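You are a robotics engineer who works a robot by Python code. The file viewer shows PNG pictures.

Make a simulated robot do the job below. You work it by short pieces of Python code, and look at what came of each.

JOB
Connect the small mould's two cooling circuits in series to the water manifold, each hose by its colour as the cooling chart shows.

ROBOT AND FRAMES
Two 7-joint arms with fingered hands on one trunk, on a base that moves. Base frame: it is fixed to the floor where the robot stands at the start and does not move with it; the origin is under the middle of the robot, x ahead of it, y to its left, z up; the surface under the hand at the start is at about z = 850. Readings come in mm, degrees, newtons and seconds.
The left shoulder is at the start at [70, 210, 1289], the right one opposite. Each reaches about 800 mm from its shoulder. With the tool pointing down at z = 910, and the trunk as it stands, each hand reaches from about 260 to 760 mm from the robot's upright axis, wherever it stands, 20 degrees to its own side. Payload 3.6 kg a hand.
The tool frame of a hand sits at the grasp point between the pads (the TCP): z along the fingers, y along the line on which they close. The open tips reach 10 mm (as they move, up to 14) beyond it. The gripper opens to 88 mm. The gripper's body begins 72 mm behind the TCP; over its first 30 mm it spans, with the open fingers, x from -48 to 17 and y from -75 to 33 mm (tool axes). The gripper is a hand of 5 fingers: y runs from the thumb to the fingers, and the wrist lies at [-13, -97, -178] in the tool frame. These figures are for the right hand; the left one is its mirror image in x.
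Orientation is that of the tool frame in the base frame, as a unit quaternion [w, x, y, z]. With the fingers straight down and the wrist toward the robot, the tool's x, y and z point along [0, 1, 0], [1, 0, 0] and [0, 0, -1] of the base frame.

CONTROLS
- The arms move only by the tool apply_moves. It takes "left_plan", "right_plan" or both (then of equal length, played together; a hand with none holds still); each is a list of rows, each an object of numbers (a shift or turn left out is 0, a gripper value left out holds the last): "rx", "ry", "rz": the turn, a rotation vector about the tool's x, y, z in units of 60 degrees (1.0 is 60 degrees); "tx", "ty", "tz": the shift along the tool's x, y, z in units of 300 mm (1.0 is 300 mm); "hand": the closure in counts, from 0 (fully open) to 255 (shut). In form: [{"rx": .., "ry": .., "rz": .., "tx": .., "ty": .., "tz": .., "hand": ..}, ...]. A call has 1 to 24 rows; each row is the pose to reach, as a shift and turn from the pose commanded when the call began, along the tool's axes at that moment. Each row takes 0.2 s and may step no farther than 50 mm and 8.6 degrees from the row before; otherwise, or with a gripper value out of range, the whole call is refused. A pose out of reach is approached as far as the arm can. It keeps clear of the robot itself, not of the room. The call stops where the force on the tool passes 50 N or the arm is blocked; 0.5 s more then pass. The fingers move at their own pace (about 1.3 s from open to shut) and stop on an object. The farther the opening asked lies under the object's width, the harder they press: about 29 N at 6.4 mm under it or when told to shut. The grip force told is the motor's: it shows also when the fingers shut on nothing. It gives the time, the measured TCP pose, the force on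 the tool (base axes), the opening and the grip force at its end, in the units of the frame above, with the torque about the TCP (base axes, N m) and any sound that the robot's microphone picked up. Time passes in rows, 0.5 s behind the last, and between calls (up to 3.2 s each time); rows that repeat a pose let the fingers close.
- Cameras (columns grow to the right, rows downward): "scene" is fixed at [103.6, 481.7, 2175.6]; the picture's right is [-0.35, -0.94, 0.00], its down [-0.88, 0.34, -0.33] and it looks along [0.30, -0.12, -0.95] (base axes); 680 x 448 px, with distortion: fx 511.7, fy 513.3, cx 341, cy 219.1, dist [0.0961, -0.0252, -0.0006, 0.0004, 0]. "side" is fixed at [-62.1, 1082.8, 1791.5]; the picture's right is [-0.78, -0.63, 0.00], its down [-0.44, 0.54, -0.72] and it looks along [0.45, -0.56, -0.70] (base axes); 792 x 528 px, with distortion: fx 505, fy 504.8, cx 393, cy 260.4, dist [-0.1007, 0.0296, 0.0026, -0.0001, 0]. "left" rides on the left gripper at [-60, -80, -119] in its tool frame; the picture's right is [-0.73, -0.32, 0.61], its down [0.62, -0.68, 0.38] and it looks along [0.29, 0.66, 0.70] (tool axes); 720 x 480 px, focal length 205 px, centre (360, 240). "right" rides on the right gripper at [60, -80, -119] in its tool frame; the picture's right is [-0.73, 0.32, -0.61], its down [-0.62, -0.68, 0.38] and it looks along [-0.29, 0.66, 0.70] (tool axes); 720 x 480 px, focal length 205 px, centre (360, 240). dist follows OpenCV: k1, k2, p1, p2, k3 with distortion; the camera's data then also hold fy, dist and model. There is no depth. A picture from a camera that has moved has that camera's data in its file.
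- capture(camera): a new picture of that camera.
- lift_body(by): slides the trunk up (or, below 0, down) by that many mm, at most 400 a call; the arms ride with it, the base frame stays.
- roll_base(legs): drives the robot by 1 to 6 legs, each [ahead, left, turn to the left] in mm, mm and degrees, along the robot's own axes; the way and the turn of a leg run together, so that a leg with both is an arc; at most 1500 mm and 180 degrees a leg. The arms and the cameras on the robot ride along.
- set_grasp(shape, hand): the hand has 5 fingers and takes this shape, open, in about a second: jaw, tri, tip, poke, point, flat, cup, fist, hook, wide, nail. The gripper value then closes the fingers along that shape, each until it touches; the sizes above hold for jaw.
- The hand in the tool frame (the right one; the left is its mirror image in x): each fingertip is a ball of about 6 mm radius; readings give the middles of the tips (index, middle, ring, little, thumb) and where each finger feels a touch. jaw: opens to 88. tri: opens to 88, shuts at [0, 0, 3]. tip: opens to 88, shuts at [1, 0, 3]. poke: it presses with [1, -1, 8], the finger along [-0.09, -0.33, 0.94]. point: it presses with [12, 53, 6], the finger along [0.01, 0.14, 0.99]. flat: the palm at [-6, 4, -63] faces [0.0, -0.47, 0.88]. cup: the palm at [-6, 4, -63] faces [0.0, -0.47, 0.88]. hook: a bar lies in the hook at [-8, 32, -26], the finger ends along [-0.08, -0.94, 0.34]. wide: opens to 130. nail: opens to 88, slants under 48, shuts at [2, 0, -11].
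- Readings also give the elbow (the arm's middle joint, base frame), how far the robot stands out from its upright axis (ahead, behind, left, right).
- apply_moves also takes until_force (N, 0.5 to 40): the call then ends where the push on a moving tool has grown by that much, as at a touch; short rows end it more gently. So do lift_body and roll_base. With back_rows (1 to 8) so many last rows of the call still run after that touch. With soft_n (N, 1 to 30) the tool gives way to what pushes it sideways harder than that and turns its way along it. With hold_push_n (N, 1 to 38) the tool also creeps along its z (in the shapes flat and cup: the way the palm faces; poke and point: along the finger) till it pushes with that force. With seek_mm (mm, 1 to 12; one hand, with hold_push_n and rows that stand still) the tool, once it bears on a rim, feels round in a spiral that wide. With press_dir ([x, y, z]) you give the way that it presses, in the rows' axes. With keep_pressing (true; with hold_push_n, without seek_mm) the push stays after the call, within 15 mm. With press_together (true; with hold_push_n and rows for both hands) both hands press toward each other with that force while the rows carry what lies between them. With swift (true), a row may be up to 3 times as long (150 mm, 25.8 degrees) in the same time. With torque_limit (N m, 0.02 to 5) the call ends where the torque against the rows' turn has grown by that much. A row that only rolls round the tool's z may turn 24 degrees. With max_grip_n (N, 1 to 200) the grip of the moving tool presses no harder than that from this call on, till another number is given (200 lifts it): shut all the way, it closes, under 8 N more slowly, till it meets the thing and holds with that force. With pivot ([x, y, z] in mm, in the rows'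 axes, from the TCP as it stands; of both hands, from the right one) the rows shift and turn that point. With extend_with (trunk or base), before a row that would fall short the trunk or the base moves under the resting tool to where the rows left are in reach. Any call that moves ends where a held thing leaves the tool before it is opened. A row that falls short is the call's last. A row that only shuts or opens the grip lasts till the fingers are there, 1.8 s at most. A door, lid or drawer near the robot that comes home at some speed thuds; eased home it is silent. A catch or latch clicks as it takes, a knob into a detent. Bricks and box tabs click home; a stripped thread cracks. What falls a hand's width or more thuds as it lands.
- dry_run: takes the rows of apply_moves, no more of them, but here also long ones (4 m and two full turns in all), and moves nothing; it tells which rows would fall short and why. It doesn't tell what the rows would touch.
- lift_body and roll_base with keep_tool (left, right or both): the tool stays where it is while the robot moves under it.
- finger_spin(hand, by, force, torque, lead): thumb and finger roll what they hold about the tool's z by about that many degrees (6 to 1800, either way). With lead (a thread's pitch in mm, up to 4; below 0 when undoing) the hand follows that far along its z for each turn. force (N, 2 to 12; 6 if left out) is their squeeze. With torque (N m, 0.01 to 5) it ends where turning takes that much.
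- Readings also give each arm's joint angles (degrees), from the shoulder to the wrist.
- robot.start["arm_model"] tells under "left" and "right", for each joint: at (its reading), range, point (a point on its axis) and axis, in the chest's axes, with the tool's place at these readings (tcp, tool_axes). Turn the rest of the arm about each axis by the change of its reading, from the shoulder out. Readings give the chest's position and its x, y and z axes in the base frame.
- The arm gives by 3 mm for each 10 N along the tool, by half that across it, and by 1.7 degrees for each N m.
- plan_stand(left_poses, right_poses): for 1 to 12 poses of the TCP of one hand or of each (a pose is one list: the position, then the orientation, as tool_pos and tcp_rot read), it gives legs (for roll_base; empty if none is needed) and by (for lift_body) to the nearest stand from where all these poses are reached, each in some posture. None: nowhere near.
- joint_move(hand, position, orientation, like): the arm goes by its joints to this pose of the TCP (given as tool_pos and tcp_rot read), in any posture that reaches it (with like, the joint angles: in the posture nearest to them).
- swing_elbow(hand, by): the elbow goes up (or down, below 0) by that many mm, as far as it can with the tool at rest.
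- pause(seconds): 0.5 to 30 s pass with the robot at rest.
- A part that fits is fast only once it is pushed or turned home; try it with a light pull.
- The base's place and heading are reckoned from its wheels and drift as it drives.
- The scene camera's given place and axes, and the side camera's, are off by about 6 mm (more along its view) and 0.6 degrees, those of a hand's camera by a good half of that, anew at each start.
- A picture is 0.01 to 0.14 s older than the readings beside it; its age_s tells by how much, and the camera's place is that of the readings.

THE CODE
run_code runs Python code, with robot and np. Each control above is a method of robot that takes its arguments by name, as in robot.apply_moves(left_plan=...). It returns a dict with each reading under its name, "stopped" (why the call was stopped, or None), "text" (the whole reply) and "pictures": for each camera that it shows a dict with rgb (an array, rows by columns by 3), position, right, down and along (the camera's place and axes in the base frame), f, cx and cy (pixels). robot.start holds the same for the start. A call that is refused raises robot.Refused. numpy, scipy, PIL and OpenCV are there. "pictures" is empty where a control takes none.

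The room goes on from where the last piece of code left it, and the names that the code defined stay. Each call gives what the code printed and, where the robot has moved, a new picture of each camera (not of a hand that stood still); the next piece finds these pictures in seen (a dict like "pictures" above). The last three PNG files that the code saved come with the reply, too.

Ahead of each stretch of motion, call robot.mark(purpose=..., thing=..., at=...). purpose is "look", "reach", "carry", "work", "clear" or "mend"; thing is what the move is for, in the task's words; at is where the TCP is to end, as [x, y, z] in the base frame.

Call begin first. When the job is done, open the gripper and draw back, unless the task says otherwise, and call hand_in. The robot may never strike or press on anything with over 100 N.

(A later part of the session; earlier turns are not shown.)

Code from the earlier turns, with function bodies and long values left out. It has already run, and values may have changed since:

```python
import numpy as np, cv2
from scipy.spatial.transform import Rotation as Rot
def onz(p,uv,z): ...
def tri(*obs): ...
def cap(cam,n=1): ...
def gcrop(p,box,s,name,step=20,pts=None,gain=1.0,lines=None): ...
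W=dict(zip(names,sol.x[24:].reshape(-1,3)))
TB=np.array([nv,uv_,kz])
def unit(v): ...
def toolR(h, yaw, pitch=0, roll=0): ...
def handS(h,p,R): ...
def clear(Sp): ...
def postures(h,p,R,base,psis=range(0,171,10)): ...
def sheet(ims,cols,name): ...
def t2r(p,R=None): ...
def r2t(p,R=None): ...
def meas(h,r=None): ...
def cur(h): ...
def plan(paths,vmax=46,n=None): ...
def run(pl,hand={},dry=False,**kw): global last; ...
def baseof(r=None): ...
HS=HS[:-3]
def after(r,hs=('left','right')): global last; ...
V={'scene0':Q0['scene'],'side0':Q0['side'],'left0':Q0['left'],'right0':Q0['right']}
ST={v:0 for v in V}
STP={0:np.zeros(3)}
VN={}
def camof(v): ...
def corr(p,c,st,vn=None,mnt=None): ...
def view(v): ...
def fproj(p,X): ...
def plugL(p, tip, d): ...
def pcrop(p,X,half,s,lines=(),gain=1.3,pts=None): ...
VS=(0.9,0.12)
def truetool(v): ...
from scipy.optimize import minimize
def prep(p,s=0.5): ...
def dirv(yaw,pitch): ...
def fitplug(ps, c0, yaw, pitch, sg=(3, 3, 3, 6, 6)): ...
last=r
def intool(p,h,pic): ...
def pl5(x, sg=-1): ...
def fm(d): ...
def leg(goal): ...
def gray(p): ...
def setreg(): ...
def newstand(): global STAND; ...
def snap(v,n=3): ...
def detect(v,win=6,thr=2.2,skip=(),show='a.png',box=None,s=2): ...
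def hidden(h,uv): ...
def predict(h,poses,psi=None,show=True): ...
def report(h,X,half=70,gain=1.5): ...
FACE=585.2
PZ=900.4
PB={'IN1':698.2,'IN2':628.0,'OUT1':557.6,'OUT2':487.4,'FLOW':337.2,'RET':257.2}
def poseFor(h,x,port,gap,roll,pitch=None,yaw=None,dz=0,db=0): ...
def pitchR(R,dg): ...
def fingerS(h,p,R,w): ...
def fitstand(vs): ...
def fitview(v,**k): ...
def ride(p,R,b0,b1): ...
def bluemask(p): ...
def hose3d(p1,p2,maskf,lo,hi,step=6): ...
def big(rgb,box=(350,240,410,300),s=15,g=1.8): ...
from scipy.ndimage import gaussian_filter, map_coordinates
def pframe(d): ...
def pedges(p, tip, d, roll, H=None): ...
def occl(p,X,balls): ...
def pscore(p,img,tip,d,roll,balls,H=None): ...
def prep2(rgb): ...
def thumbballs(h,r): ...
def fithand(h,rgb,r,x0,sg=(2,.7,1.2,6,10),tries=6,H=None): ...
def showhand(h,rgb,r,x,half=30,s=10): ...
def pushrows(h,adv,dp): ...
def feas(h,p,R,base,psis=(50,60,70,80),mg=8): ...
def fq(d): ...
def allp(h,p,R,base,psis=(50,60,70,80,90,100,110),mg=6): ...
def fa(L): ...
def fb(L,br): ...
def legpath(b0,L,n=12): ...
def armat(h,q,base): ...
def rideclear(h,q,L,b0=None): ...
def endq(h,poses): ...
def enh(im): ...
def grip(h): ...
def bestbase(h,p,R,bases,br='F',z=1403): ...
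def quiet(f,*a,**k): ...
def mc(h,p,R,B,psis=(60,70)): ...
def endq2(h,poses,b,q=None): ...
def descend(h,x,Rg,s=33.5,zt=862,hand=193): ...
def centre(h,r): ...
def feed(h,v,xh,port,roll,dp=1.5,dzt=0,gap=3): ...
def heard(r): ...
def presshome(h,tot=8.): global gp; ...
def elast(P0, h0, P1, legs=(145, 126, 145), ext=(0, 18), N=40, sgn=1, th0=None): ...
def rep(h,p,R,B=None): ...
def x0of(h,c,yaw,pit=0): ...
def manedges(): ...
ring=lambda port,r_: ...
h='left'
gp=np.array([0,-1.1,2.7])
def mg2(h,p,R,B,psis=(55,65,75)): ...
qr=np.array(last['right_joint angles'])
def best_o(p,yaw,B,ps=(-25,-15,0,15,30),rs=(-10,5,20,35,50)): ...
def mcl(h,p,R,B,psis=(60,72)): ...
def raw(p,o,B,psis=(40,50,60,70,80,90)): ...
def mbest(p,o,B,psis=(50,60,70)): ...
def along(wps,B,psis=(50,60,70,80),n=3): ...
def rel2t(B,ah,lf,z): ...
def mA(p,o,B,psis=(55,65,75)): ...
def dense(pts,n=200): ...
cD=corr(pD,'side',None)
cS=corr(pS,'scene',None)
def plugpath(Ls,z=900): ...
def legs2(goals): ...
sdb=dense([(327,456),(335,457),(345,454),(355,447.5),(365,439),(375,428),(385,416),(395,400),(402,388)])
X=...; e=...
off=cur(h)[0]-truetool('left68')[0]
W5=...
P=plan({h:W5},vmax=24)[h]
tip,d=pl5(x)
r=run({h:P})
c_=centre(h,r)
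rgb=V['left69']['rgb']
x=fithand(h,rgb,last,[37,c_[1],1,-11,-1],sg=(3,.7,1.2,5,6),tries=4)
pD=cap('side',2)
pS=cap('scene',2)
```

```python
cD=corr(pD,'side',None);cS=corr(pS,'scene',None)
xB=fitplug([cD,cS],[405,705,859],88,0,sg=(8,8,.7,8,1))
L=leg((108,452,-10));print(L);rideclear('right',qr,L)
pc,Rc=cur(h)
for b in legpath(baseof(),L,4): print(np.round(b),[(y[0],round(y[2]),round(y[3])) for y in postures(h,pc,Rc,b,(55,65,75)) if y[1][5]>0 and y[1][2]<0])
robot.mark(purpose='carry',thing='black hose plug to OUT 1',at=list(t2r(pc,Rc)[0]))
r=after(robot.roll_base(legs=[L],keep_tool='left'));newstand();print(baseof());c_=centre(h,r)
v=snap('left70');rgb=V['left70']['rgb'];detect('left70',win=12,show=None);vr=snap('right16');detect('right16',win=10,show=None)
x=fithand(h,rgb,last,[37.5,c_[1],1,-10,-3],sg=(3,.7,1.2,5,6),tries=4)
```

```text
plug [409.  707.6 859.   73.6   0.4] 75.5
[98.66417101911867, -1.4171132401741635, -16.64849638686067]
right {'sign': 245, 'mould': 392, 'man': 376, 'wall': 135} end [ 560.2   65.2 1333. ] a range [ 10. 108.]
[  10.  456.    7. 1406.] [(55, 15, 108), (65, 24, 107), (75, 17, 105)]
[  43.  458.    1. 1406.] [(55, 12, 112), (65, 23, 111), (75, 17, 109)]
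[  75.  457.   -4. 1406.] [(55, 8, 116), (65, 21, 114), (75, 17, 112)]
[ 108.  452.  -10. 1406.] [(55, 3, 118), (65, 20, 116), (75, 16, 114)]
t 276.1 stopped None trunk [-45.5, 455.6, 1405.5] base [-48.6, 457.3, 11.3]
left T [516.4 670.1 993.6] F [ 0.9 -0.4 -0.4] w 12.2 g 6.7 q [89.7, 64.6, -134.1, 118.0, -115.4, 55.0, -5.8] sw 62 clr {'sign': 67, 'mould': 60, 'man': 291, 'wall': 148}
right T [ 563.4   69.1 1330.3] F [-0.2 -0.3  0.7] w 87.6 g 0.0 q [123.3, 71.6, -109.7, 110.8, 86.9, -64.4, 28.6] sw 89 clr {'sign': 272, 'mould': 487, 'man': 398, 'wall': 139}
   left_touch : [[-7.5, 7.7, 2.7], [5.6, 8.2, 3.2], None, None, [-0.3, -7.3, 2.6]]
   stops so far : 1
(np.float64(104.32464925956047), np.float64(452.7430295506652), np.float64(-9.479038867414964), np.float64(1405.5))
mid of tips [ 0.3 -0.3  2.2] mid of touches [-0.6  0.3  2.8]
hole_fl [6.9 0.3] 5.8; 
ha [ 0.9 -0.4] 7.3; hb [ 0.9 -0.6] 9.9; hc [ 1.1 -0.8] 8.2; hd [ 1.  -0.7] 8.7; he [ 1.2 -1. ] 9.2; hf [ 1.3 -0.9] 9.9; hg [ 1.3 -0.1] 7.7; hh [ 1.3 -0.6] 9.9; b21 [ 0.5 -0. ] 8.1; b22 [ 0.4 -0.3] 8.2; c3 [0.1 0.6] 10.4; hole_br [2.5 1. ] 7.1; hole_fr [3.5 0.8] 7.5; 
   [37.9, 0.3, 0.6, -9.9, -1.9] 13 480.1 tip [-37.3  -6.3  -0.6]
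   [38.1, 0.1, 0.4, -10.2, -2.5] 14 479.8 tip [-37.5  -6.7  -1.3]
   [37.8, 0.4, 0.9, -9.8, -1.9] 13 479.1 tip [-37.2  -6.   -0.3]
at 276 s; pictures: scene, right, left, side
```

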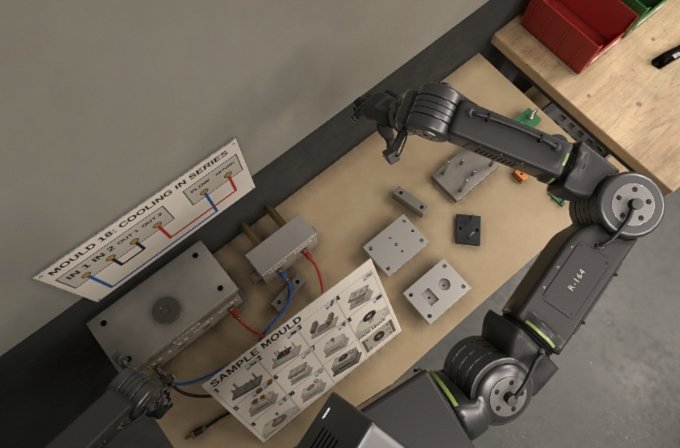

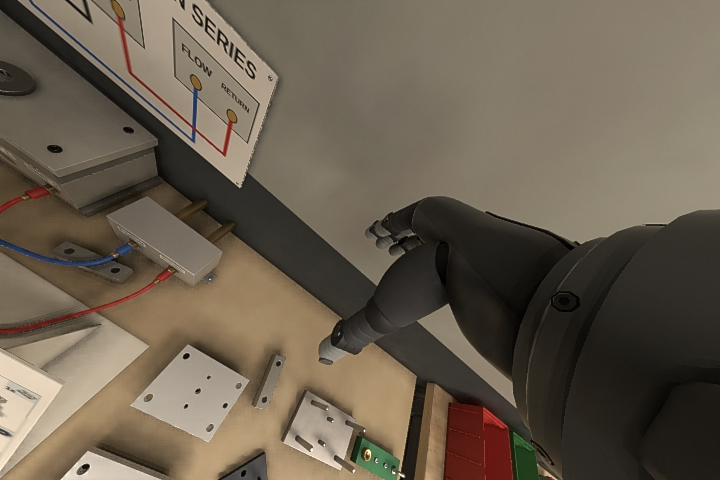

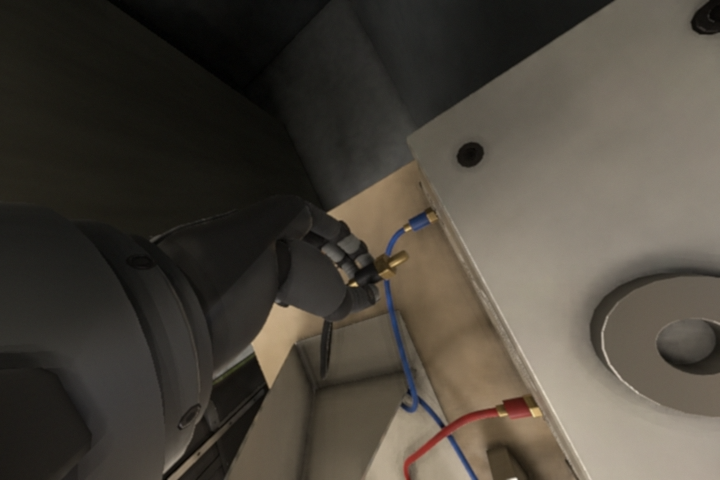

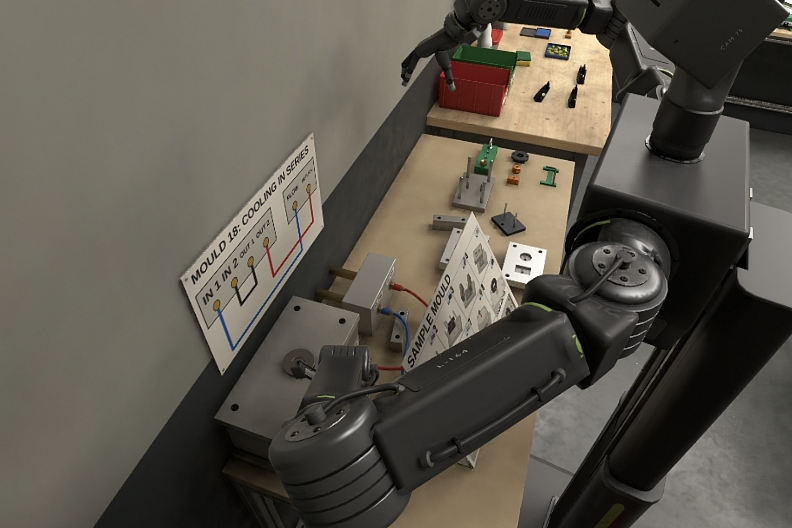

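```python
fitstand(['left70','right16'])
off=cur(h)[0]-truetool('left70')[0];print(off)
tip,d=pl5(x);Rp=toolR(h,5,3,22);pp=np.array([FACE-17,557.5,PZ+13])-Rp@tip;print(pp)
W6=[(np.array([527,612,962.])+off,toolR(h,8,1,29)),(pp+off+[0,10,17],toolR(h,5.5,2.5,23)),(pp+off,Rp)]
P=plan({h:W6},vmax=22)[h];print(len(P));predict(h,P)
```

```text
stand 9 [-14.62, 7.15, -0.86] cost 13.1 [('left70', array([515.2, 673.1, 994.4])), ('right16', array([ 564.5,   70.6, 1329. ]))]
[-2.  -1.4 -0.8]
[530.7 559.1 908.7]
9
0 [514.9 664.3 990.6] 62 [  88.5   62.  -133.2  116.7 -115.    55.3   -4.9] 14 arm 112 {'sign': 59, 'mould': 62, 'man': 285, 'wall': 150}
1 [518.2 649.8 984. ] 62 [  87.1   58.  -132.4  115.3 -115.4   56.    -2.5] 15 arm 97 {'sign': 47, 'mould': 58, 'man': 268, 'wall': 146}
2 [521.7 632.1 974.6] 62 [  85.4   52.9 -131.7  113.2 -115.5   56.8   -0. ] 15 arm 81 {'sign': 35, 'mould': 53, 'man': 247, 'wall': 142}
3 [524.4 614.8 964. ] 62 [  83.7   48.  -131.3  110.7 -115.4   57.5    2.1] 16 arm 66 {'sign': 28, 'mould': 50, 'man': 227, 'wall': 140}
4 [526.4 598.1 952.6] 66 [  78.8   44.7 -126.3  107.9 -116.8   61.7    2.9] 19 arm 51 {'sign': 28, 'mould': 47, 'man': 208, 'wall': 138}
5 [527.9 582.2 940. ] 70 [  74.1   41.1 -122.   104.6 -118.2   65.7    3.4] 15 arm 41 {'sign': 24, 'mould': 43, 'man': 189, 'wall': 137}
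6 [528.7 568.  925.4] 74 [  69.5   37.5 -118.2  100.7 -119.9   69.4    3.3] 12 arm 32 {'sign': 20, 'mould': 43, 'man': 171, 'wall': 137}
7 [528.7 560.7 914. ] 74 [  68.4   34.9 -118.7   98.1 -120.3   69.1    4. ] 12 arm 28 {'sign': 19, 'mould': 36, 'man': 161, 'wall': 138}
8 [528.7 557.7 907.9] 74 [  67.7   33.7 -118.9   96.7 -120.5   68.9    4.3] 12 arm 26 {'sign': 19, 'mould': 30, 'man': 157, 'wall': 138}
at 276 s; pictures: none, as the robot has not moved
```

```python
def vis(p,R,pt):
    C=p+R@np.array([-60,-80,-119.]);X=p+R@pt;t=(1004-X[2])/(C[2]-X[2]);return round(FACE-(X+(C-X)*t)[0],1)
for o,gap,dz in[((5,3,22),17,13),((6,2,22),16,13),((6,2,26),14,13),((5,1.5,26),16,13),((4,1,26),17,10),((9.5,-2.5,21),20,10),((9.5,-2.5,21),30,10)]:
    R_=toolR(h,*o);p_=np.array([FACE-gap,557.5,PZ+dz])-R_@tip
    print(o,gap,'vis tip',vis(p_,R_,tip),'hex',vis(p_,R_,tip-14*d),{k:round(v_) for k,v_ in clear(handS(h,p_,R_)).items()})
```

```text
(5, 3, 22) 17 vis tip 4.9 hex 9.5 {'sign': 20, 'mould': 31, 'man': 158, 'wall': 136}
(6, 2, 22) 16 vis tip 2.3 hex 6.9 {'sign': 25, 'mould': 30, 'man': 157, 'wall': 133}
(6, 2, 26) 14 vis tip 1.0 hex 5.7 {'sign': 25, 'mould': 32, 'man': 161, 'wall': 132}
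(5, 1.5, 26) 16 vis tip 2.5 hex 7.2 {'sign': 24, 'mould': 32, 'man': 162, 'wall': 133}
(4, 1, 26) 17 vis tip 2.5 hex 6.9 {'sign': 24, 'mould': 28, 'man': 163, 'wall': 133}
(9.5, -2.5, 21) 20 vis tip -2.0 hex 2.3 {'sign': 37, 'mould': 25, 'man': 155, 'wall': 126}
(9.5, -2.5, 21) 30 vis tip 8.0 hex 12.3 {'sign': 27, 'mould': 25, 'man': 158, 'wall': 136}
at 276 s; pictures: none, as the robot has not moved
```

```python
Rp=toolR(h,9.5,-2.5,22);pp=np.array([FACE-27,557.5,PZ+7])-Rp@tip;print(pp)
W6=[(np.array([523,612,962.])+off,toolR(h,10.5,-1.5,29)),(pp+off+[0,10,17],toolR(h,9.7,-2.4,23)),(pp+off,Rp)]
P=plan({h:W6},vmax=22)[h];print(len(P),predict(h,P,show=False))
robot.mark(purpose='carry',thing='black hose plug to OUT 1',at=list(t2r(*P[-1])[0]))
r=run({h:P});c_=centre(h,r)
v=snap('left71');rgb=V['left71']['rgb'];detect('left71',win=10,show='a.png');fitview('left71')
x=fithand(h,rgb,last,[37.5,c_[1],1,-10,-2],sg=(3,.7,1.2,5,6),tries=5)
showhand(h,rgb,last,x,half=40,s=10).save('/tmp/b.png')
pt,Rt=truetool('left71');tip,d=pl5(x);print('tip',pt+Rt@tip,'dir',(Rt@d).round(3).tolist())
```

```text
[520.4 557.4 906. ]
9 26.083657593375776
left rows 9 off [ 0.6 -1.2  0.6] 0.33
t 279.6 stopped None trunk [-43.1, 454.9, 1406.8] base [-48.7, 457.3, 11.3]
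left T [519.  554.9 905.8] F [-0.6 -0.7 -0.1] w 10.5 g 9.9 q [70.2, 32.7, -122.1, 95.7, -112.6, 65.9, 3.2] sw 71 clr {'sign': 28, 'mould': 23, 'man': 156, 'wall': 135}
   left_touch : [[-6.9, 6.7, 3.0], [6.4, 7.9, 1.6], None, None, [-0.4, -6.6, 2.8]]
   left joints allow a turn about the tool's z of : [60.0, -310.0]
   stops so far : 1
mid of tips [ 0.  -0.1  2.7] mid of touches [-0.3  0.4  2.5]

left71 no marks [519.4 557.1 906. ]
   [37.8, 0.4, 1.2, -10.3, -1.7] 28 408.4 tip [-37.1  -6.3   0. ]
   [37.7, 0.1, 0.6, -10.1, -1.2] 27 406.5 tip [-37.1  -6.5  -0.2]
   [38.0, 0.0, 0.2, -10.9, -2.1] 17 399.3 tip [-37.3  -7.1  -1.2]
tip [557.  556.9 906.9] dir [0.998, -0.003, 0.056]
at 280 s; pictures: scene, left, side, a.png, b.png
```

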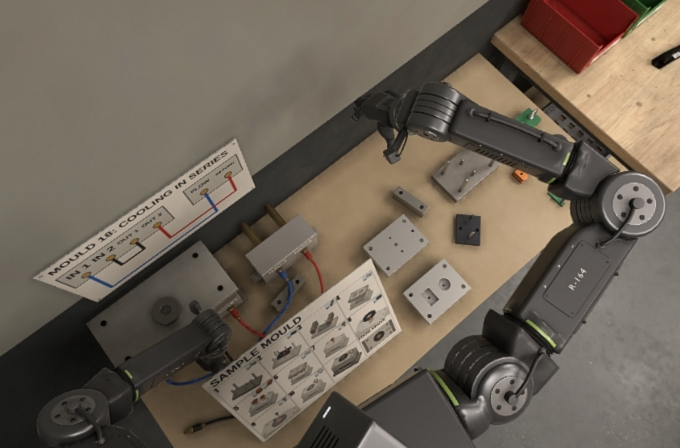

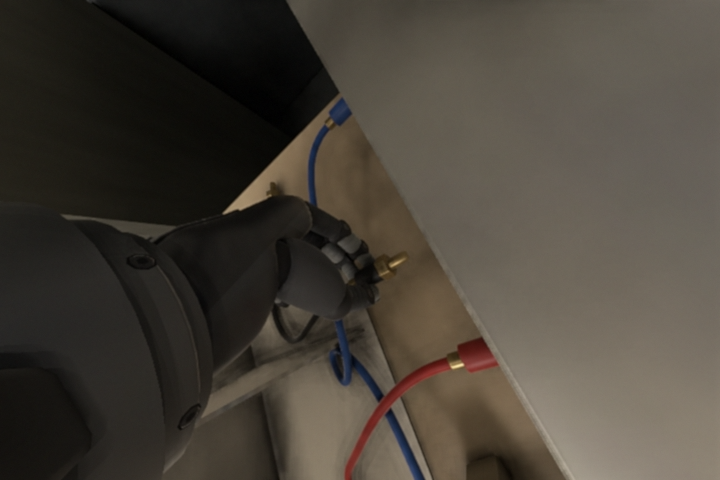

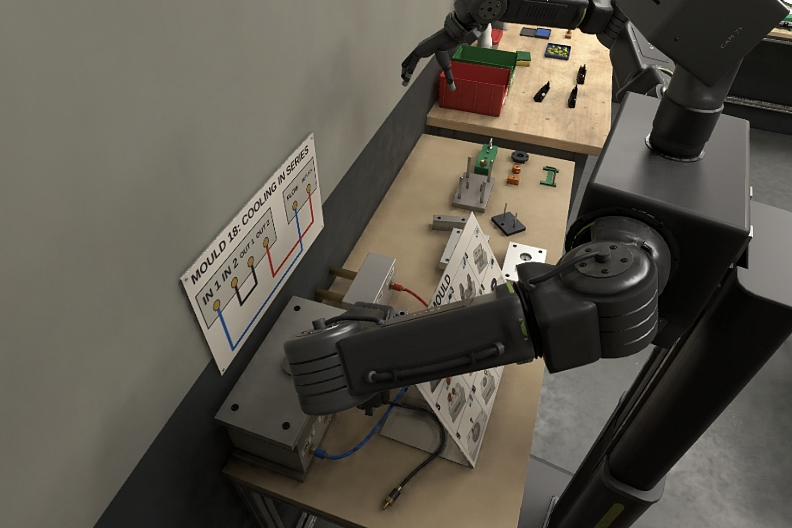

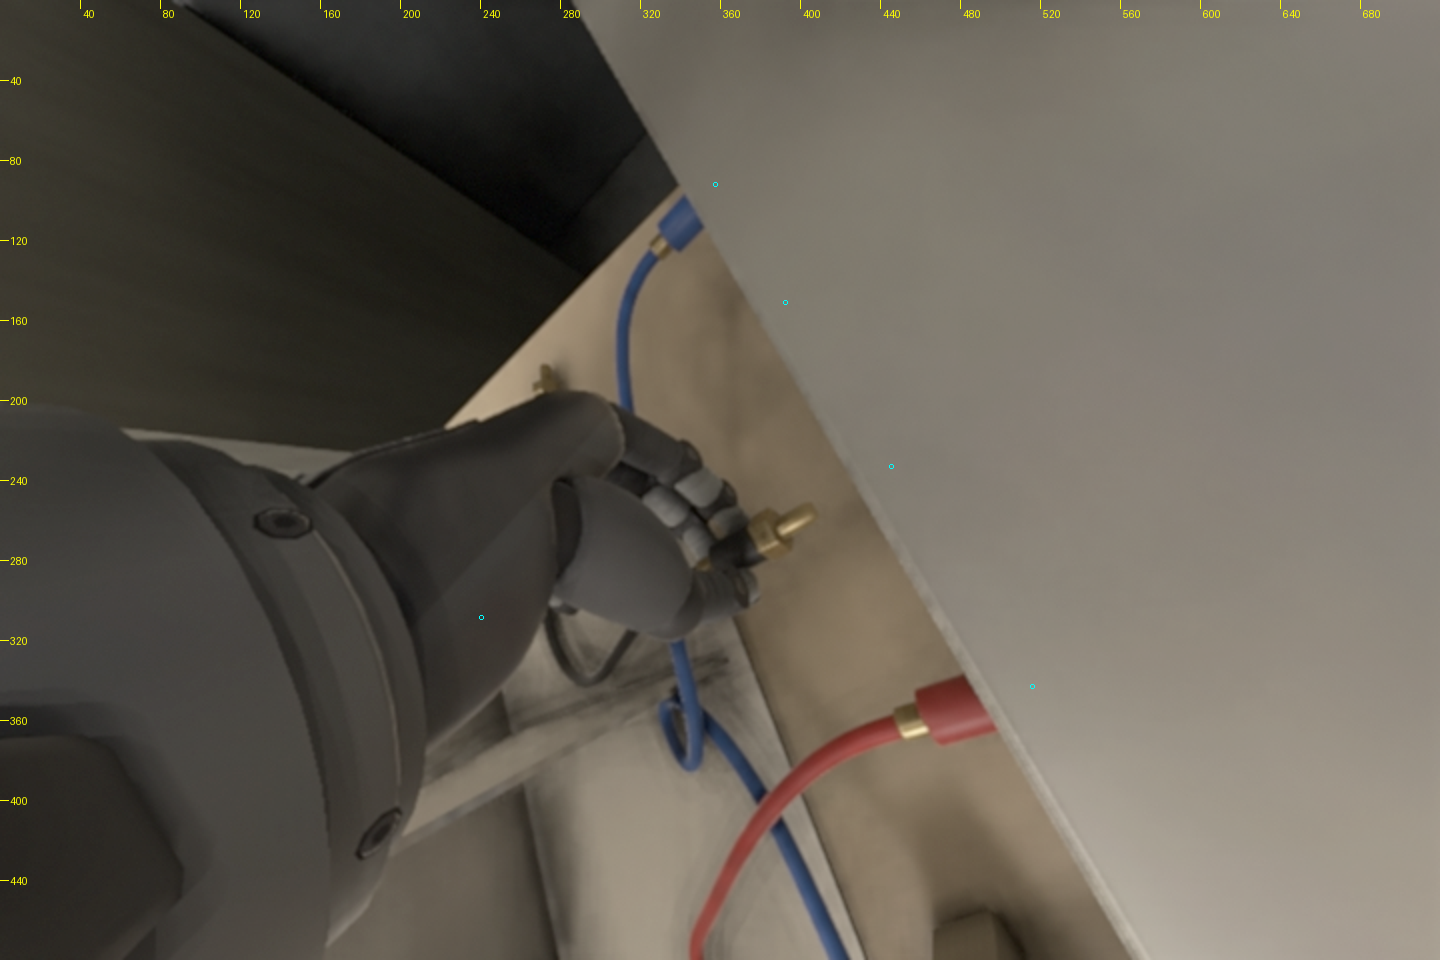

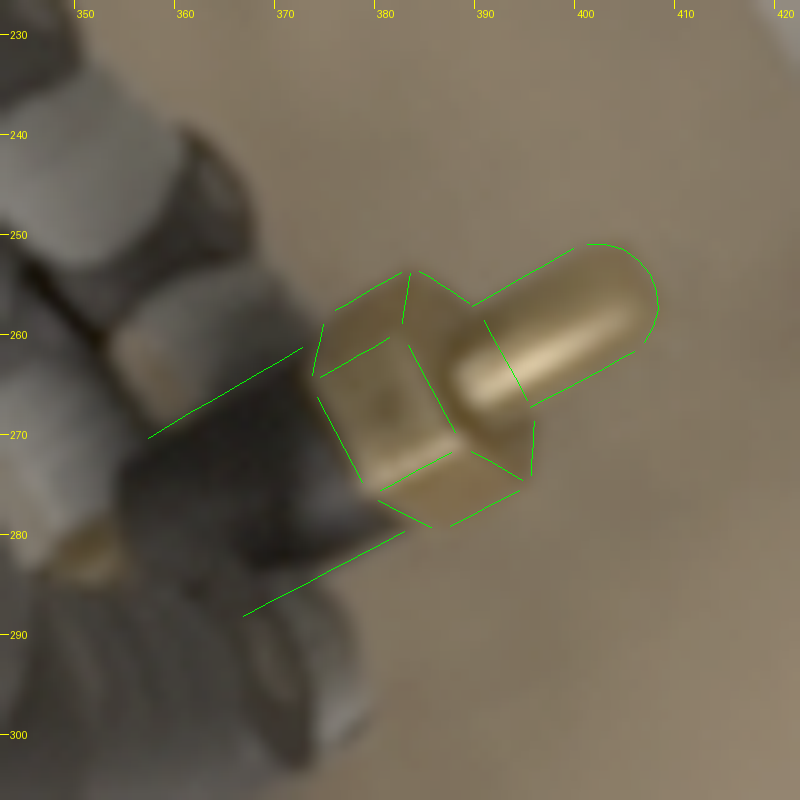

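```python
def seated(p,port,tilt=(0,0)):
    d=TB.T@dirv(*tilt);tip=TB.T@np.array([FACE+14,PB[port],PZ]);return tip,d
def showseat(vn,name='a.png'):
    p=view(vn);ims=[]
    edge=fproj(p,np.array([TB.T@np.array([FACE,b_,1004.]) for b_ in np.linspace(442,742,200)]))
    for port in('OUT2','IN1'):
        tip,d=seated(p,port);ims.append(pcrop(p,tip-d*38,35,12,plugL(p,tip,d)+[edge],gain=1.6))
    sheet(ims,2,name)
showseat('left71')
print({k:(TB@W[k]).round(1).tolist() for k in W if k.startswith(('hole','m','p'))}, VS)
```

```text
{'hole_bl': [710.8, 712.4, 1004.7], 'hole_fl': [610.8, 712.5, 1004.6], 'hole_br': [710.6, 472.4, 1004.4], 'hole_fr': [610.3, 472.2, 1004.6], 'p1': [584.5, 698.6, 900.5], 'p2': [583.5, 629.1, 904.0], 'p3': [584.3, 557.7, 901.9], 'p4': [584.7, 487.4, 902.0], 'm1': [585.1, 337.1, 901.7], 'm2': [585.2, 257.5, 900.9], 'mtop_fl': [586.0, 742.7, 996.0], 'mtop_bl': [734.2, 741.8, 1002.2], 'mtop_br': [734.3, 442.0, 1001.8], 'man_fl': [585.8, 381.9, 950.2], 'man_fr': [585.4, 212.2, 949.5], 'man_bl': [654.3, 381.8, 949.9], 'man_br': [654.6, 213.1, 945.6], 'pin1': [516.7, -181.9, 942.4], 'pin2': [448.8, -182.5, 942.7], 'pin3': [518.0, -296.7, 944.0], 'pin4': [450.0, -298.0, 944.1]} (0.9, 0.12)
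at 280 s; pictures: a.png
```

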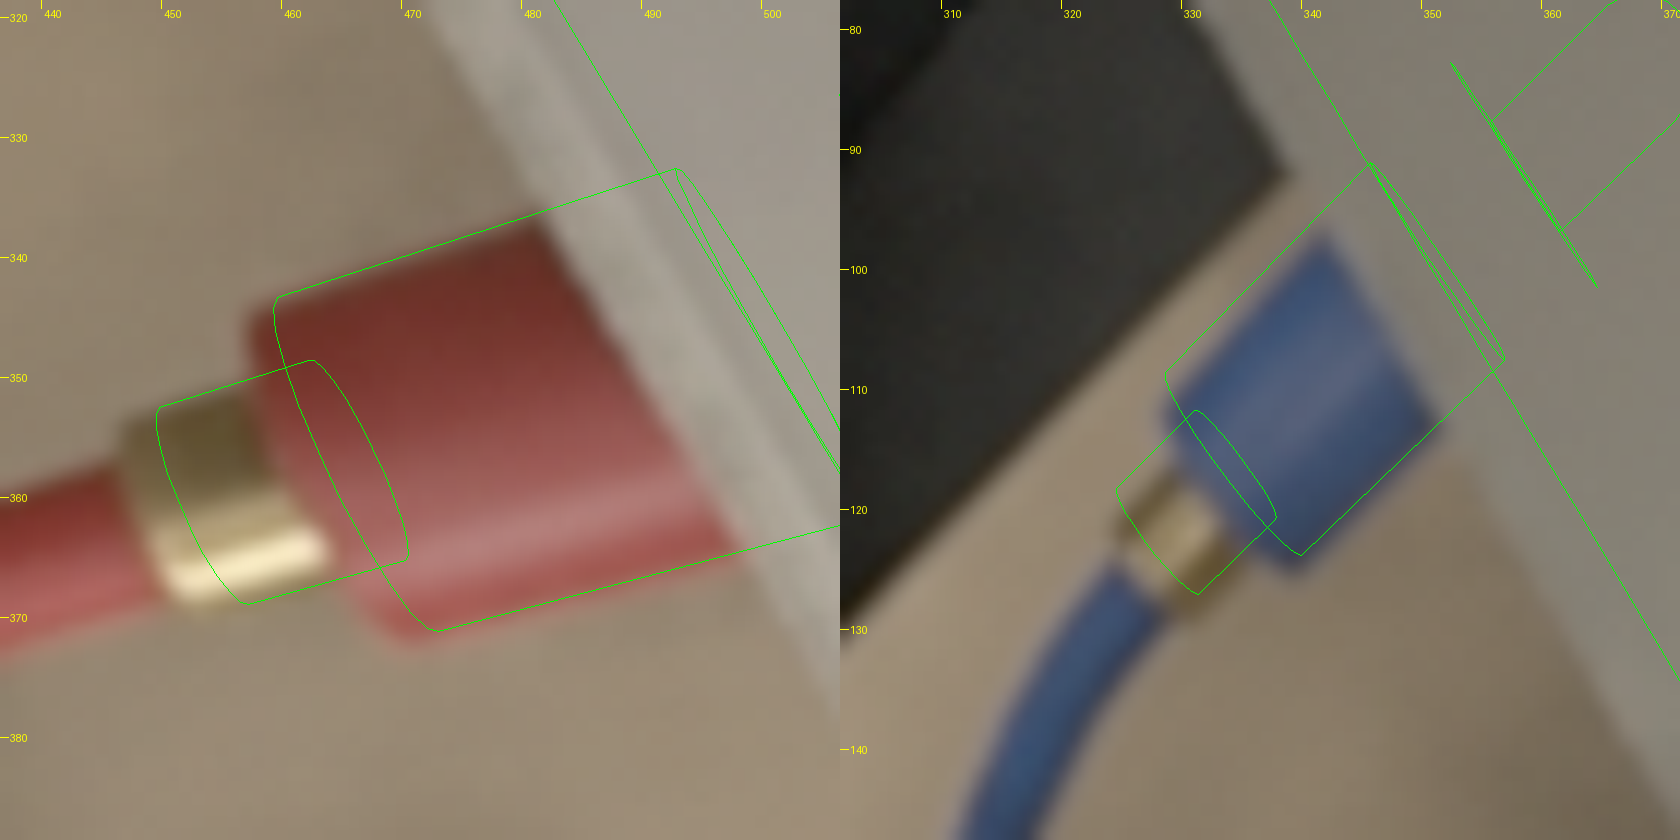

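```python
def sleeve_pts(p,tip,d,s0=27):
    C=np.array(p['position']);P=lambda s:tip-d*s;v_=unit(P(35)-C);n=unit(np.cross(d,v_));m=unit(np.cross(n,d));m*=np.sign(-(m@v_))
    E=[]
    for sg in(1,-1):
        E.append(P(s0)+sg*7.5*n+(P(41)-P(s0))*np.linspace(0,1,8)[:,None])
        E.append(P(44.5)+sg*4.5*n+(P(49)-P(44.5))*np.linspace(0,1,4)[:,None])
    a=np.radians(np.linspace(-75,75,9))[:,None];E.append(P(42)+7.5*(m*np.cos(a)+n*np.sin(a)))
    return E
def linescore(p,img,E):
    s=0
    for X in E:
        uv=fproj(p,X);t=np.gradient(uv,axis=0);t/=np.linalg.norm(t,axis=1,keepdims=True);n_=np.c_[-t[:,1],t[:,0]]
        q=np.r_[uv+n_*.8,uv-n_*.8];c=np.array([map_coordinates(img[...,k],[q[:,1],q[:,0]],order=1) for k in range(3)]).T
        s+=np.linalg.norm(c[:len(uv)]-c[len(uv):],axis=1).sum()
    return s
def fitseat(vn,port,s0=24):
    p=view(vn);img=prep(p)
    def f(u):
        d=TB.T@dirv(u[0]*3,u[1]*3);tip=TB.T@np.array([FACE+14+u[2],PB[port],PZ]);return -linescore(p,img,sleeve_pts(p,tip,d,s0))
    return f
for port in('OUT2','IN1'):
    fs=[fitseat(vn,port) for vn in('left68','left69','left70','right14')]
    s=min((minimize(lambda u:sum(f(u) for f in fs)+5*(u@u),np.random.RandomState(k).randn(3)*.5*(k>0),method='Nelder-Mead',options=dict(initial_simplex=np.random.RandomState(k).randn(3)*.5*(k>0)+np.r_[np.zeros((1,3)),.5*np.eye(3)])) for k in range(4)),key=lambda s:s.fun)
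    print(port,(s.x*[3,3,1]).round(1),round(-s.fun))
def fitby(vn,SE,s0=29,sp=1.5,sr=.15):
    img=prep(V[vn])
    def f(u):
        p=corr(V[vn],camof(vn),STP[ST[vn]],np.r_[TB.T@u[:3]*sp,np.radians(u[3:]*sr)])
        return -sum(linescore(p,img,sleeve_pts(p,TB.T@np.array([FACE+14+se[2],PB[k],PZ]),TB.T@dirv(se[0],se[1]),s0)) for k,se in SE.items())+12*(u@u)
    s=min((minimize(f,u0,method='Nelder-Mead',options=dict(initial_simplex=u0+np.r_[np.zeros((1,6)),.6*np.eye(6)])) for u0 in [np.r_[1,np.zeros(5)]+np.random.RandomState(k).randn(6)*.5*(k>0) for k in range(5)]),key=lambda s:s.fun)
    VN[vn]=np.r_[TB.T@s.x[:3]*sp,np.radians(s.x[3:]*sr)];print(vn,'shift',s.x[:3]*sp,(s.x[3:]*sr).round(2).tolist(),round(-s.fun),'tool',truetool(vn)[0])
fitby('left71',{'OUT2':(0,0,0),'IN1':(0,0,0)});showseat('left71')
```

```text
OUT2 [ 2.9  0.4 -0.2] 4703
IN1 [-0.4  2.8 -0.5] 5087
left71 shift [2.  0.4 1.1] [-0.0, 0.01, 0.06] 2537 tool [521.4 557.3 907.2]
at 280 s; pictures: a.png
```

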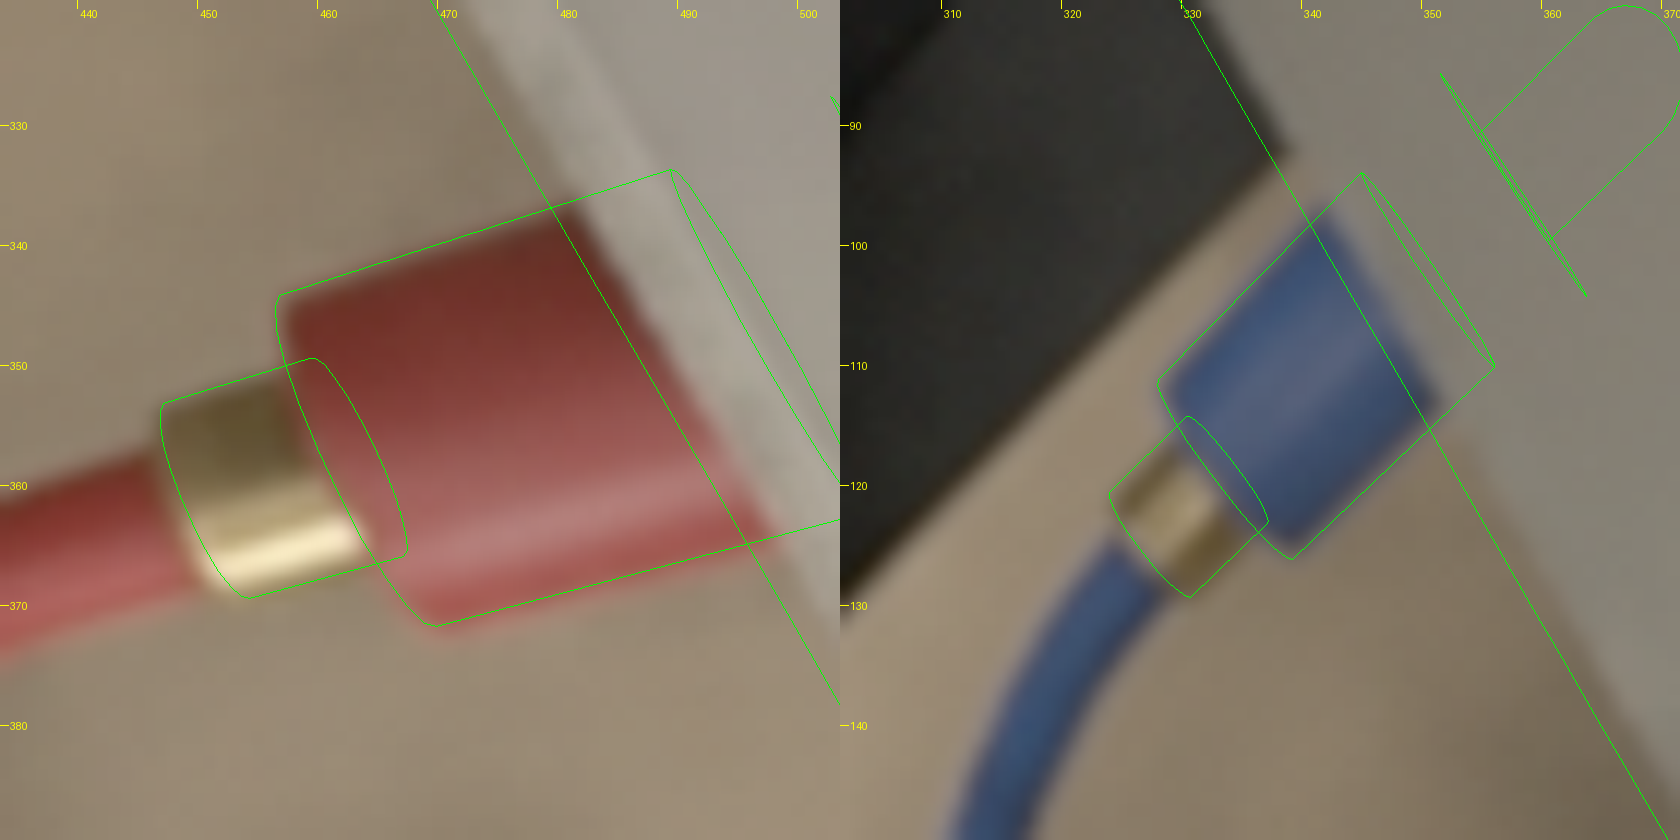

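```python
v0=VN['left71'].copy()
fitby('left71',{'OUT2':(2.9,0.4,-.2),'IN1':(-.4,2.8,-.5)});v1=VN['left71'].copy()
ims=[]
for vn in('left68','left69','left70','right14'):
    p=view(vn)
    for port in('OUT2','IN1'):
        tip_,d_=seated(p,port);ims.append(pcrop(p,tip_-d_*30,22,10,plugL(p,tip_,d_),gain=1.6))
sheet(ims,4,'a.png')
```

```text
left71 shift [ 1.7 -1.3  0.9] [-0.01, -0.01, 0.04] 2386 tool [521.1 555.6 907. ]
at 280 s; pictures: a.png
```

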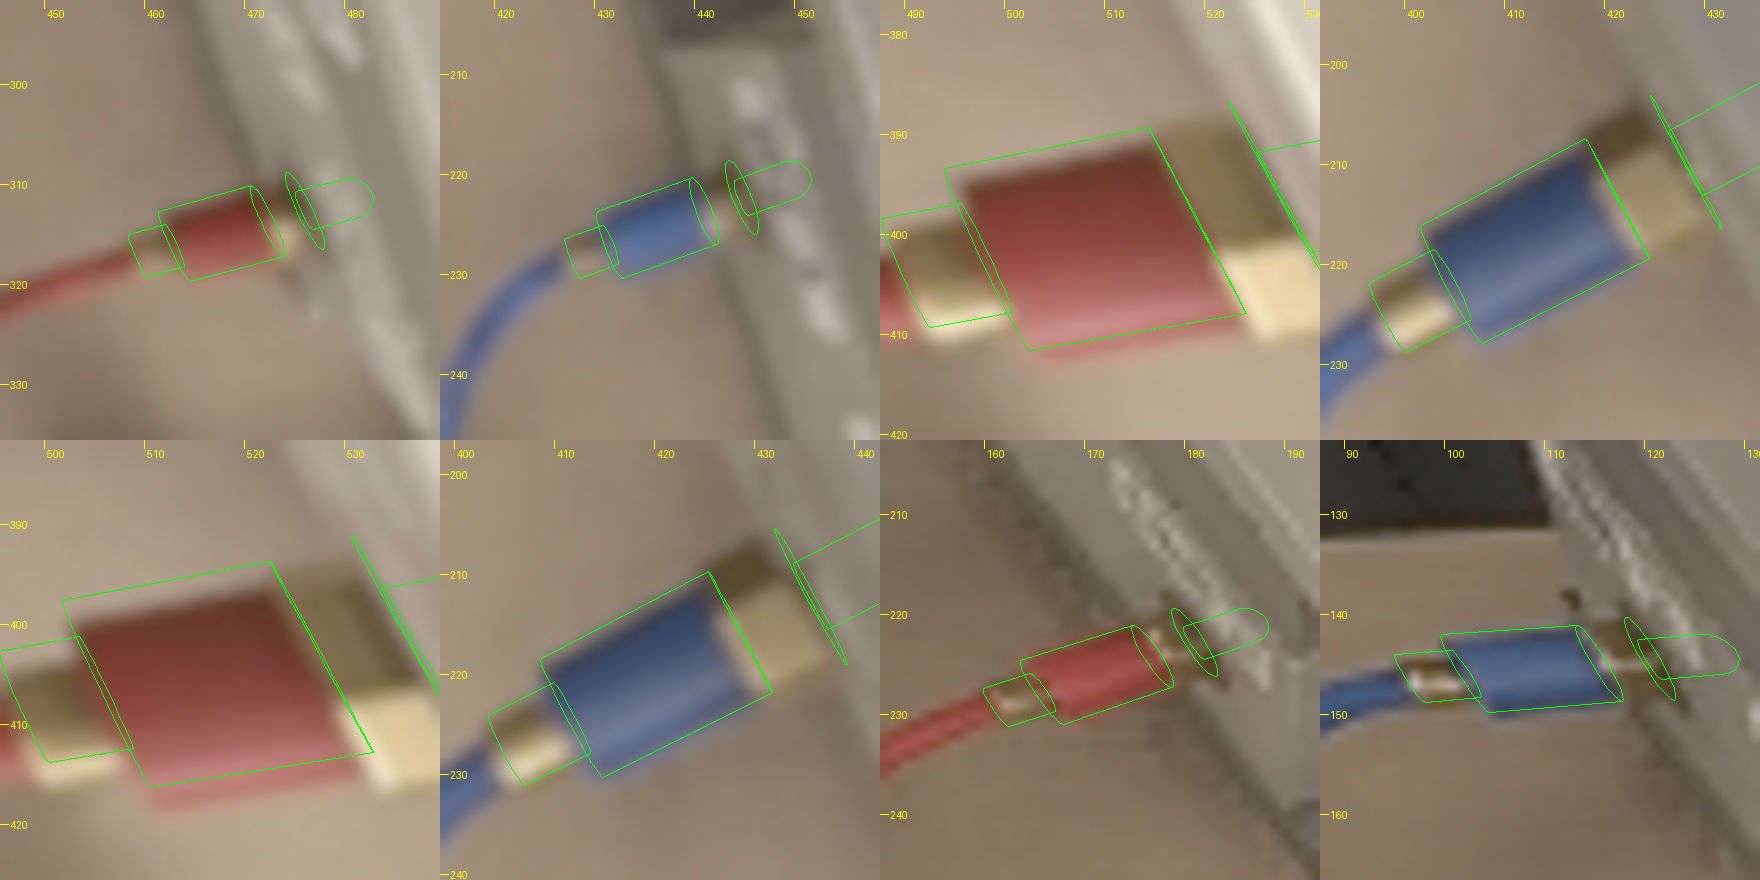

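```python
VN['left71']=v0
x=np.array([37.8,0.3,0.9,-10.3,-1.5,28]);tip,d=pl5(x)
pt,Rt=truetool('left71');t0=pt+Rt@tip;print('tip',t0,(Rt@d).round(3).tolist())
pc,Rc=cur(h);pm0=r2t(*meas(h,last))[0]
dl=np.array([FACE-3,PB['OUT1'],PZ])-t0;pB=pc+dl
P=plan({h:[(pB-[8,0,0],Rc),(pB,Rc)]},vmax=12)[h]+[(pB+[k,0,0],Rc) for k in(2,4,6,8,10)]
robot.mark(purpose='carry',thing='black hose plug into OUT 1',at=list(t2r(pB+[7,0,0],Rc)[0]))
r=run({h:P},until_force=2.5)
pm,Rm=r2t(*meas(h,r));print('tip by reading',t0+pm-pm0);c_=centre(h,r)
v=snap('left72');rgb=V['left72']['rgb'];fitby('left72',{'OUT2':(0,0,0)},s0=36,sp=1.5)
pt,Rt=truetool('left72');print('tip',pt+Rt@tip)
showhand(h,rgb,last,x,half=40,s=10).save('/tmp/b.png')
```

```text
tip [559.1 557.1 908.2] [0.999, -0.004, 0.052]
left rows 9 off [-1.1  0.5  1.2] 0.33
t 282.6 stopped stopped in row 9 (left hand): the force on the tool changed by as much as was asked; the commanded pose now lies on the row's line, as far along as the tool got trunk [-43.3, 454.9, 1406.8] base [-48.8, 457.3, 11.3]
left T [550.4 556.9 898.6] F [-0.8  1.   0. ] w 10.6 g 9.8 q [69.6, 30.8, -120.6, 87.9, -109.2, 64.8, -3.4] sw 70 clr {'sign': 55, 'mould': 12, 'man': 149, 'wall': 103}
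   left_touch : [[-7.3, 7.1, 1.9], [6.7, 7.8, 1.4], None, None, [-0.5, -7.0, 2.4]]
   left joints allow a turn about the tool's z of : [60.0, -320.0]
   stops so far : 1
   stopped in row 9 (left hand) : the force on the tool changed by as much as was asked; the commanded pose now lies on the row's line, as far along as the tool got
tip by reading [590.5 559.2 901. ]
mid of tips [ 0.5 -0.6  2.7] mid of touches [-0.4  0.2  2. ]
left72 shift [-0.   0.9 -0.3] [0.02, 0.01, -0.01] 37 tool [549.6 557.  899.6]
tip [587.3 556.7 900.6]
at 283 s; pictures: scene, left, side, b.png
```

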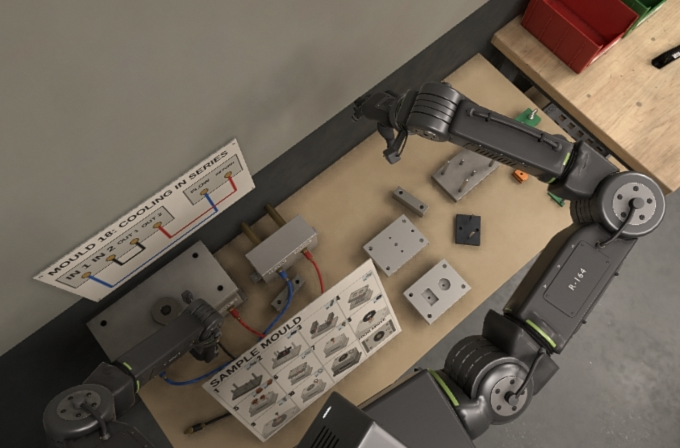

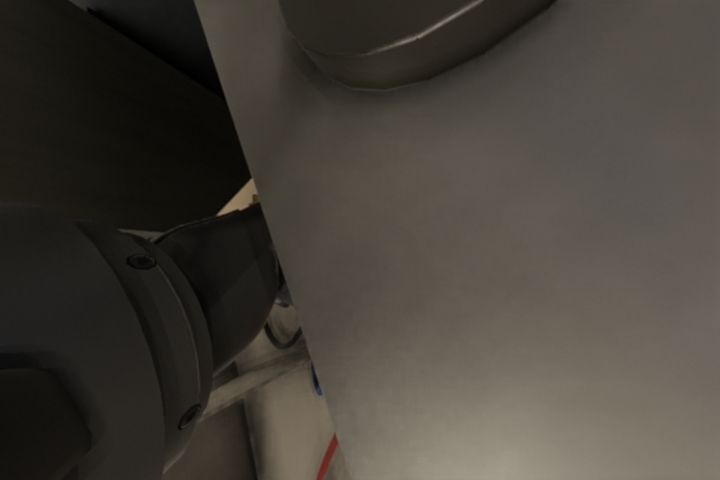

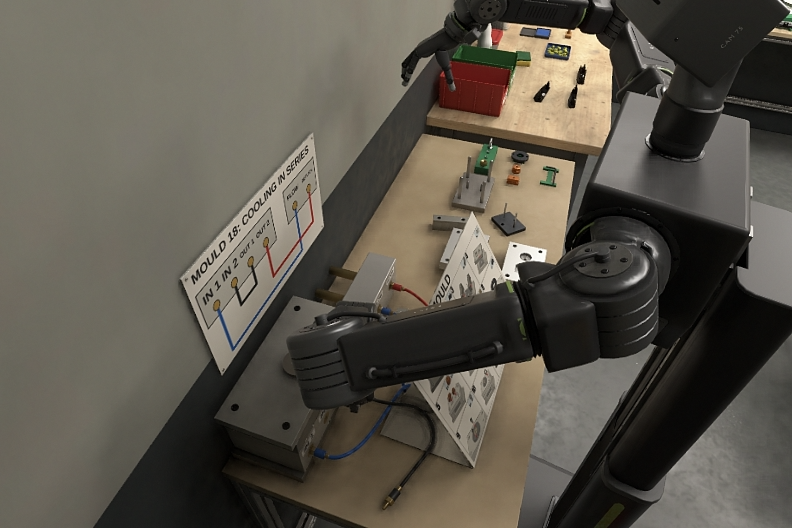

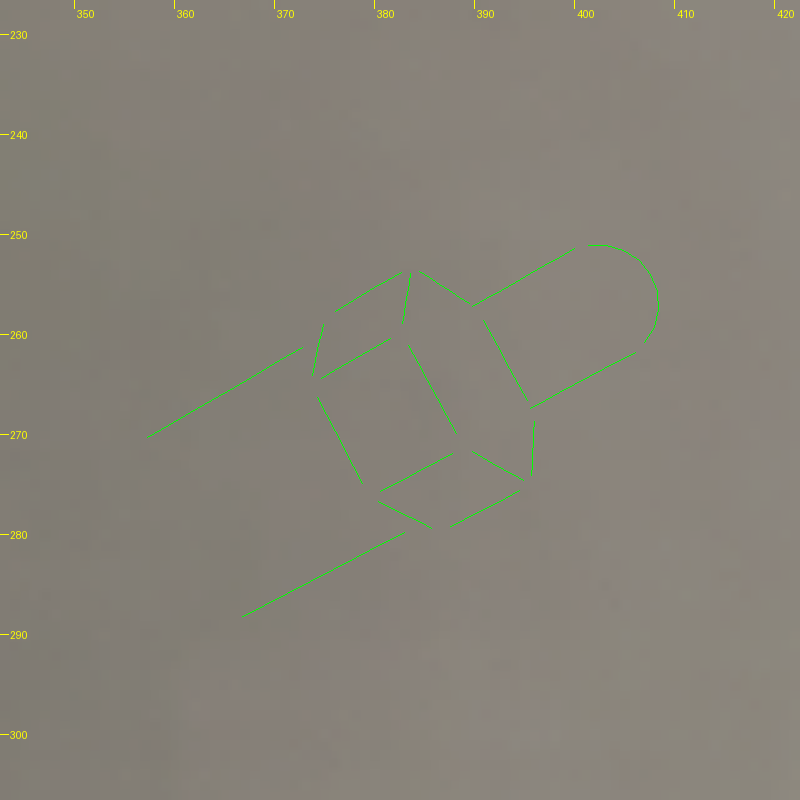

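```python
def edgefit(vn,rows=range(20,470,15)):
    p=corr(V[vn],camof(vn),STP[ST[vn]],np.zeros(6));g=gray(p);out=[]
    E=np.array([TB.T@np.array([FACE,b_,1004.]) for b_ in np.linspace(442,742,600)]);ok=(E-p['position'])@p['along']>3;uv=fproj(p,E[ok]);uv=uv[np.argsort(uv[:,1])]
    for y in rows:
        u0=np.interp(y,uv[:,1],uv[:,0]);us=np.arange(max(u0-30,1),min(u0+30,718),.25);pr=map_coordinates(g,[np.full_like(us,y),us],order=1);gr=np.abs(pr[8:]-pr[:-8]);k=gr.argmax()
        if gr[k]>12: out.append((TB@onz(p,(us[k+4],y),1004))[:2])
    out=np.array(out);print(vn,'cam',(TB@p['position']).round(1),'edge a',np.median(out[:,0]).round(2),out[:,0].round(1).tolist());return np.median(out[:,0])
for vn in('left71','left72'):
    ea=edgefit(vn);VNb=VN.pop(vn,None);pt,Rt=truetool(vn);print('tip uncorrected',pt+Rt@tip,'a by edge',(pt+Rt@tip)[0]+FACE-ea)
    if VNb is not None and vn=='left71': VN[vn]=VNb
```

```text
left71 cam [ 588.5  537.5 1043.5] edge a 583.75 [583.9, 583.9, 583.7, 583.7, 583.8, 583.0, 579.4, 580.2, 583.9, 583.9, 583.8, 583.8, 583.8, 583.7, 583.7, 583.8, 583.7, 583.6, 583.6, 584.8, 583.6, 584.3, 583.6, 583.6]
tip uncorrected [557.1 556.8 907.1] a by edge 558.5669293494316
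left72 cam [ 618.7  536.4 1037.4] edge a 583.73 [584.1, 584.2, 584.1, 583.8, 583.8, 583.8, 583.8, 583.8, 583.8, 583.8, 583.8, 580.4, 581.6, 583.6, 583.9, 583.6, 583.9, 583.6, 583.7, 577.5, 581.0, 583.7, 583.7, 583.5, 583.5, 579.3]
tip uncorrected [587.4 555.7 901. ] a by edge 588.8332926184798
at 283 s; pictures: none, as the robot has not moved
```

```python
def pushturn(h,adv,fr,dyaw,dpit,roll=22,o0=None):
    pc,Rc=cur(h);g_=pc+Rc@gp;D=Rot.from_matrix(toolR(h,o0[0]+dyaw,o0[1]+dpit,roll)@toolR(h,o0[0],o0[1],roll).T).as_rotvec();out=[]
    for a_,f_ in zip(adv,fr):
        R=Rot.from_rotvec(D*f_).as_matrix()@Rc;out.append((g_+[a_,0,0]-R@gp,R))
    return out
gp=np.array([0,0.,2.])
pc,Rc=cur(h);a0=r2t(*meas(h,last))[0][0]
robot.mark(purpose='work',thing='black hose plug in OUT 1',at=list(t2r(pc+[10,0,0],Rc)[0]))
r=run({h:pushturn(h,(2,4.5,7,9.5),(.15,.4,.7,1),-4,4,o0=(9.5,-2.5))},max_grip_n=17)
print('advance',r2t(*meas(h,r))[0][0]-a0,centre(h,r),r['left_fingertips'],r['left_wrist_torque'],heard(r))
```

```text
left rows 4 off [-3.8  1.8  1.2] 0.46
t 283.7 stopped None trunk [-46.3, 453.4, 1407.0] base [-48.8, 457.2, 11.3]
left T [556.  558.8 899.8] F [-8.8  1.3 -1.8] w 7.5 g 17.3 q [70.2, 30.6, -121.8, 89.0, -113.6, 64.5, -1.8] sw 69 clr {'sign': 50, 'mould': 12, 'man': 150, 'wall': 106}
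   left_touch : [[-7.5, 6.8, 2.9], [6.7, 8.2, 3.2], None, None, [-0.3, -6.9, 3.0]]
   left joints allow a turn about the tool's z of : [60.0, -320.0]
   stops so far : 1
mid of tips [ 0.3 -0.6  2.9] mid of touches [-0.3  0.3  3. ]
advance 5.602954195529719 [-0.  -0.2  3. ] [[-8.1, 10.0, 3.7], [6.5, 9.6, 2.8], [21.6, -3.9, -55.4], [31.1, -4.5, -59.0], [1.3, -11.1, 2.6]] [-0.04, 0.09, 0.03] None
at 284 s; pictures: scene, left, side
```

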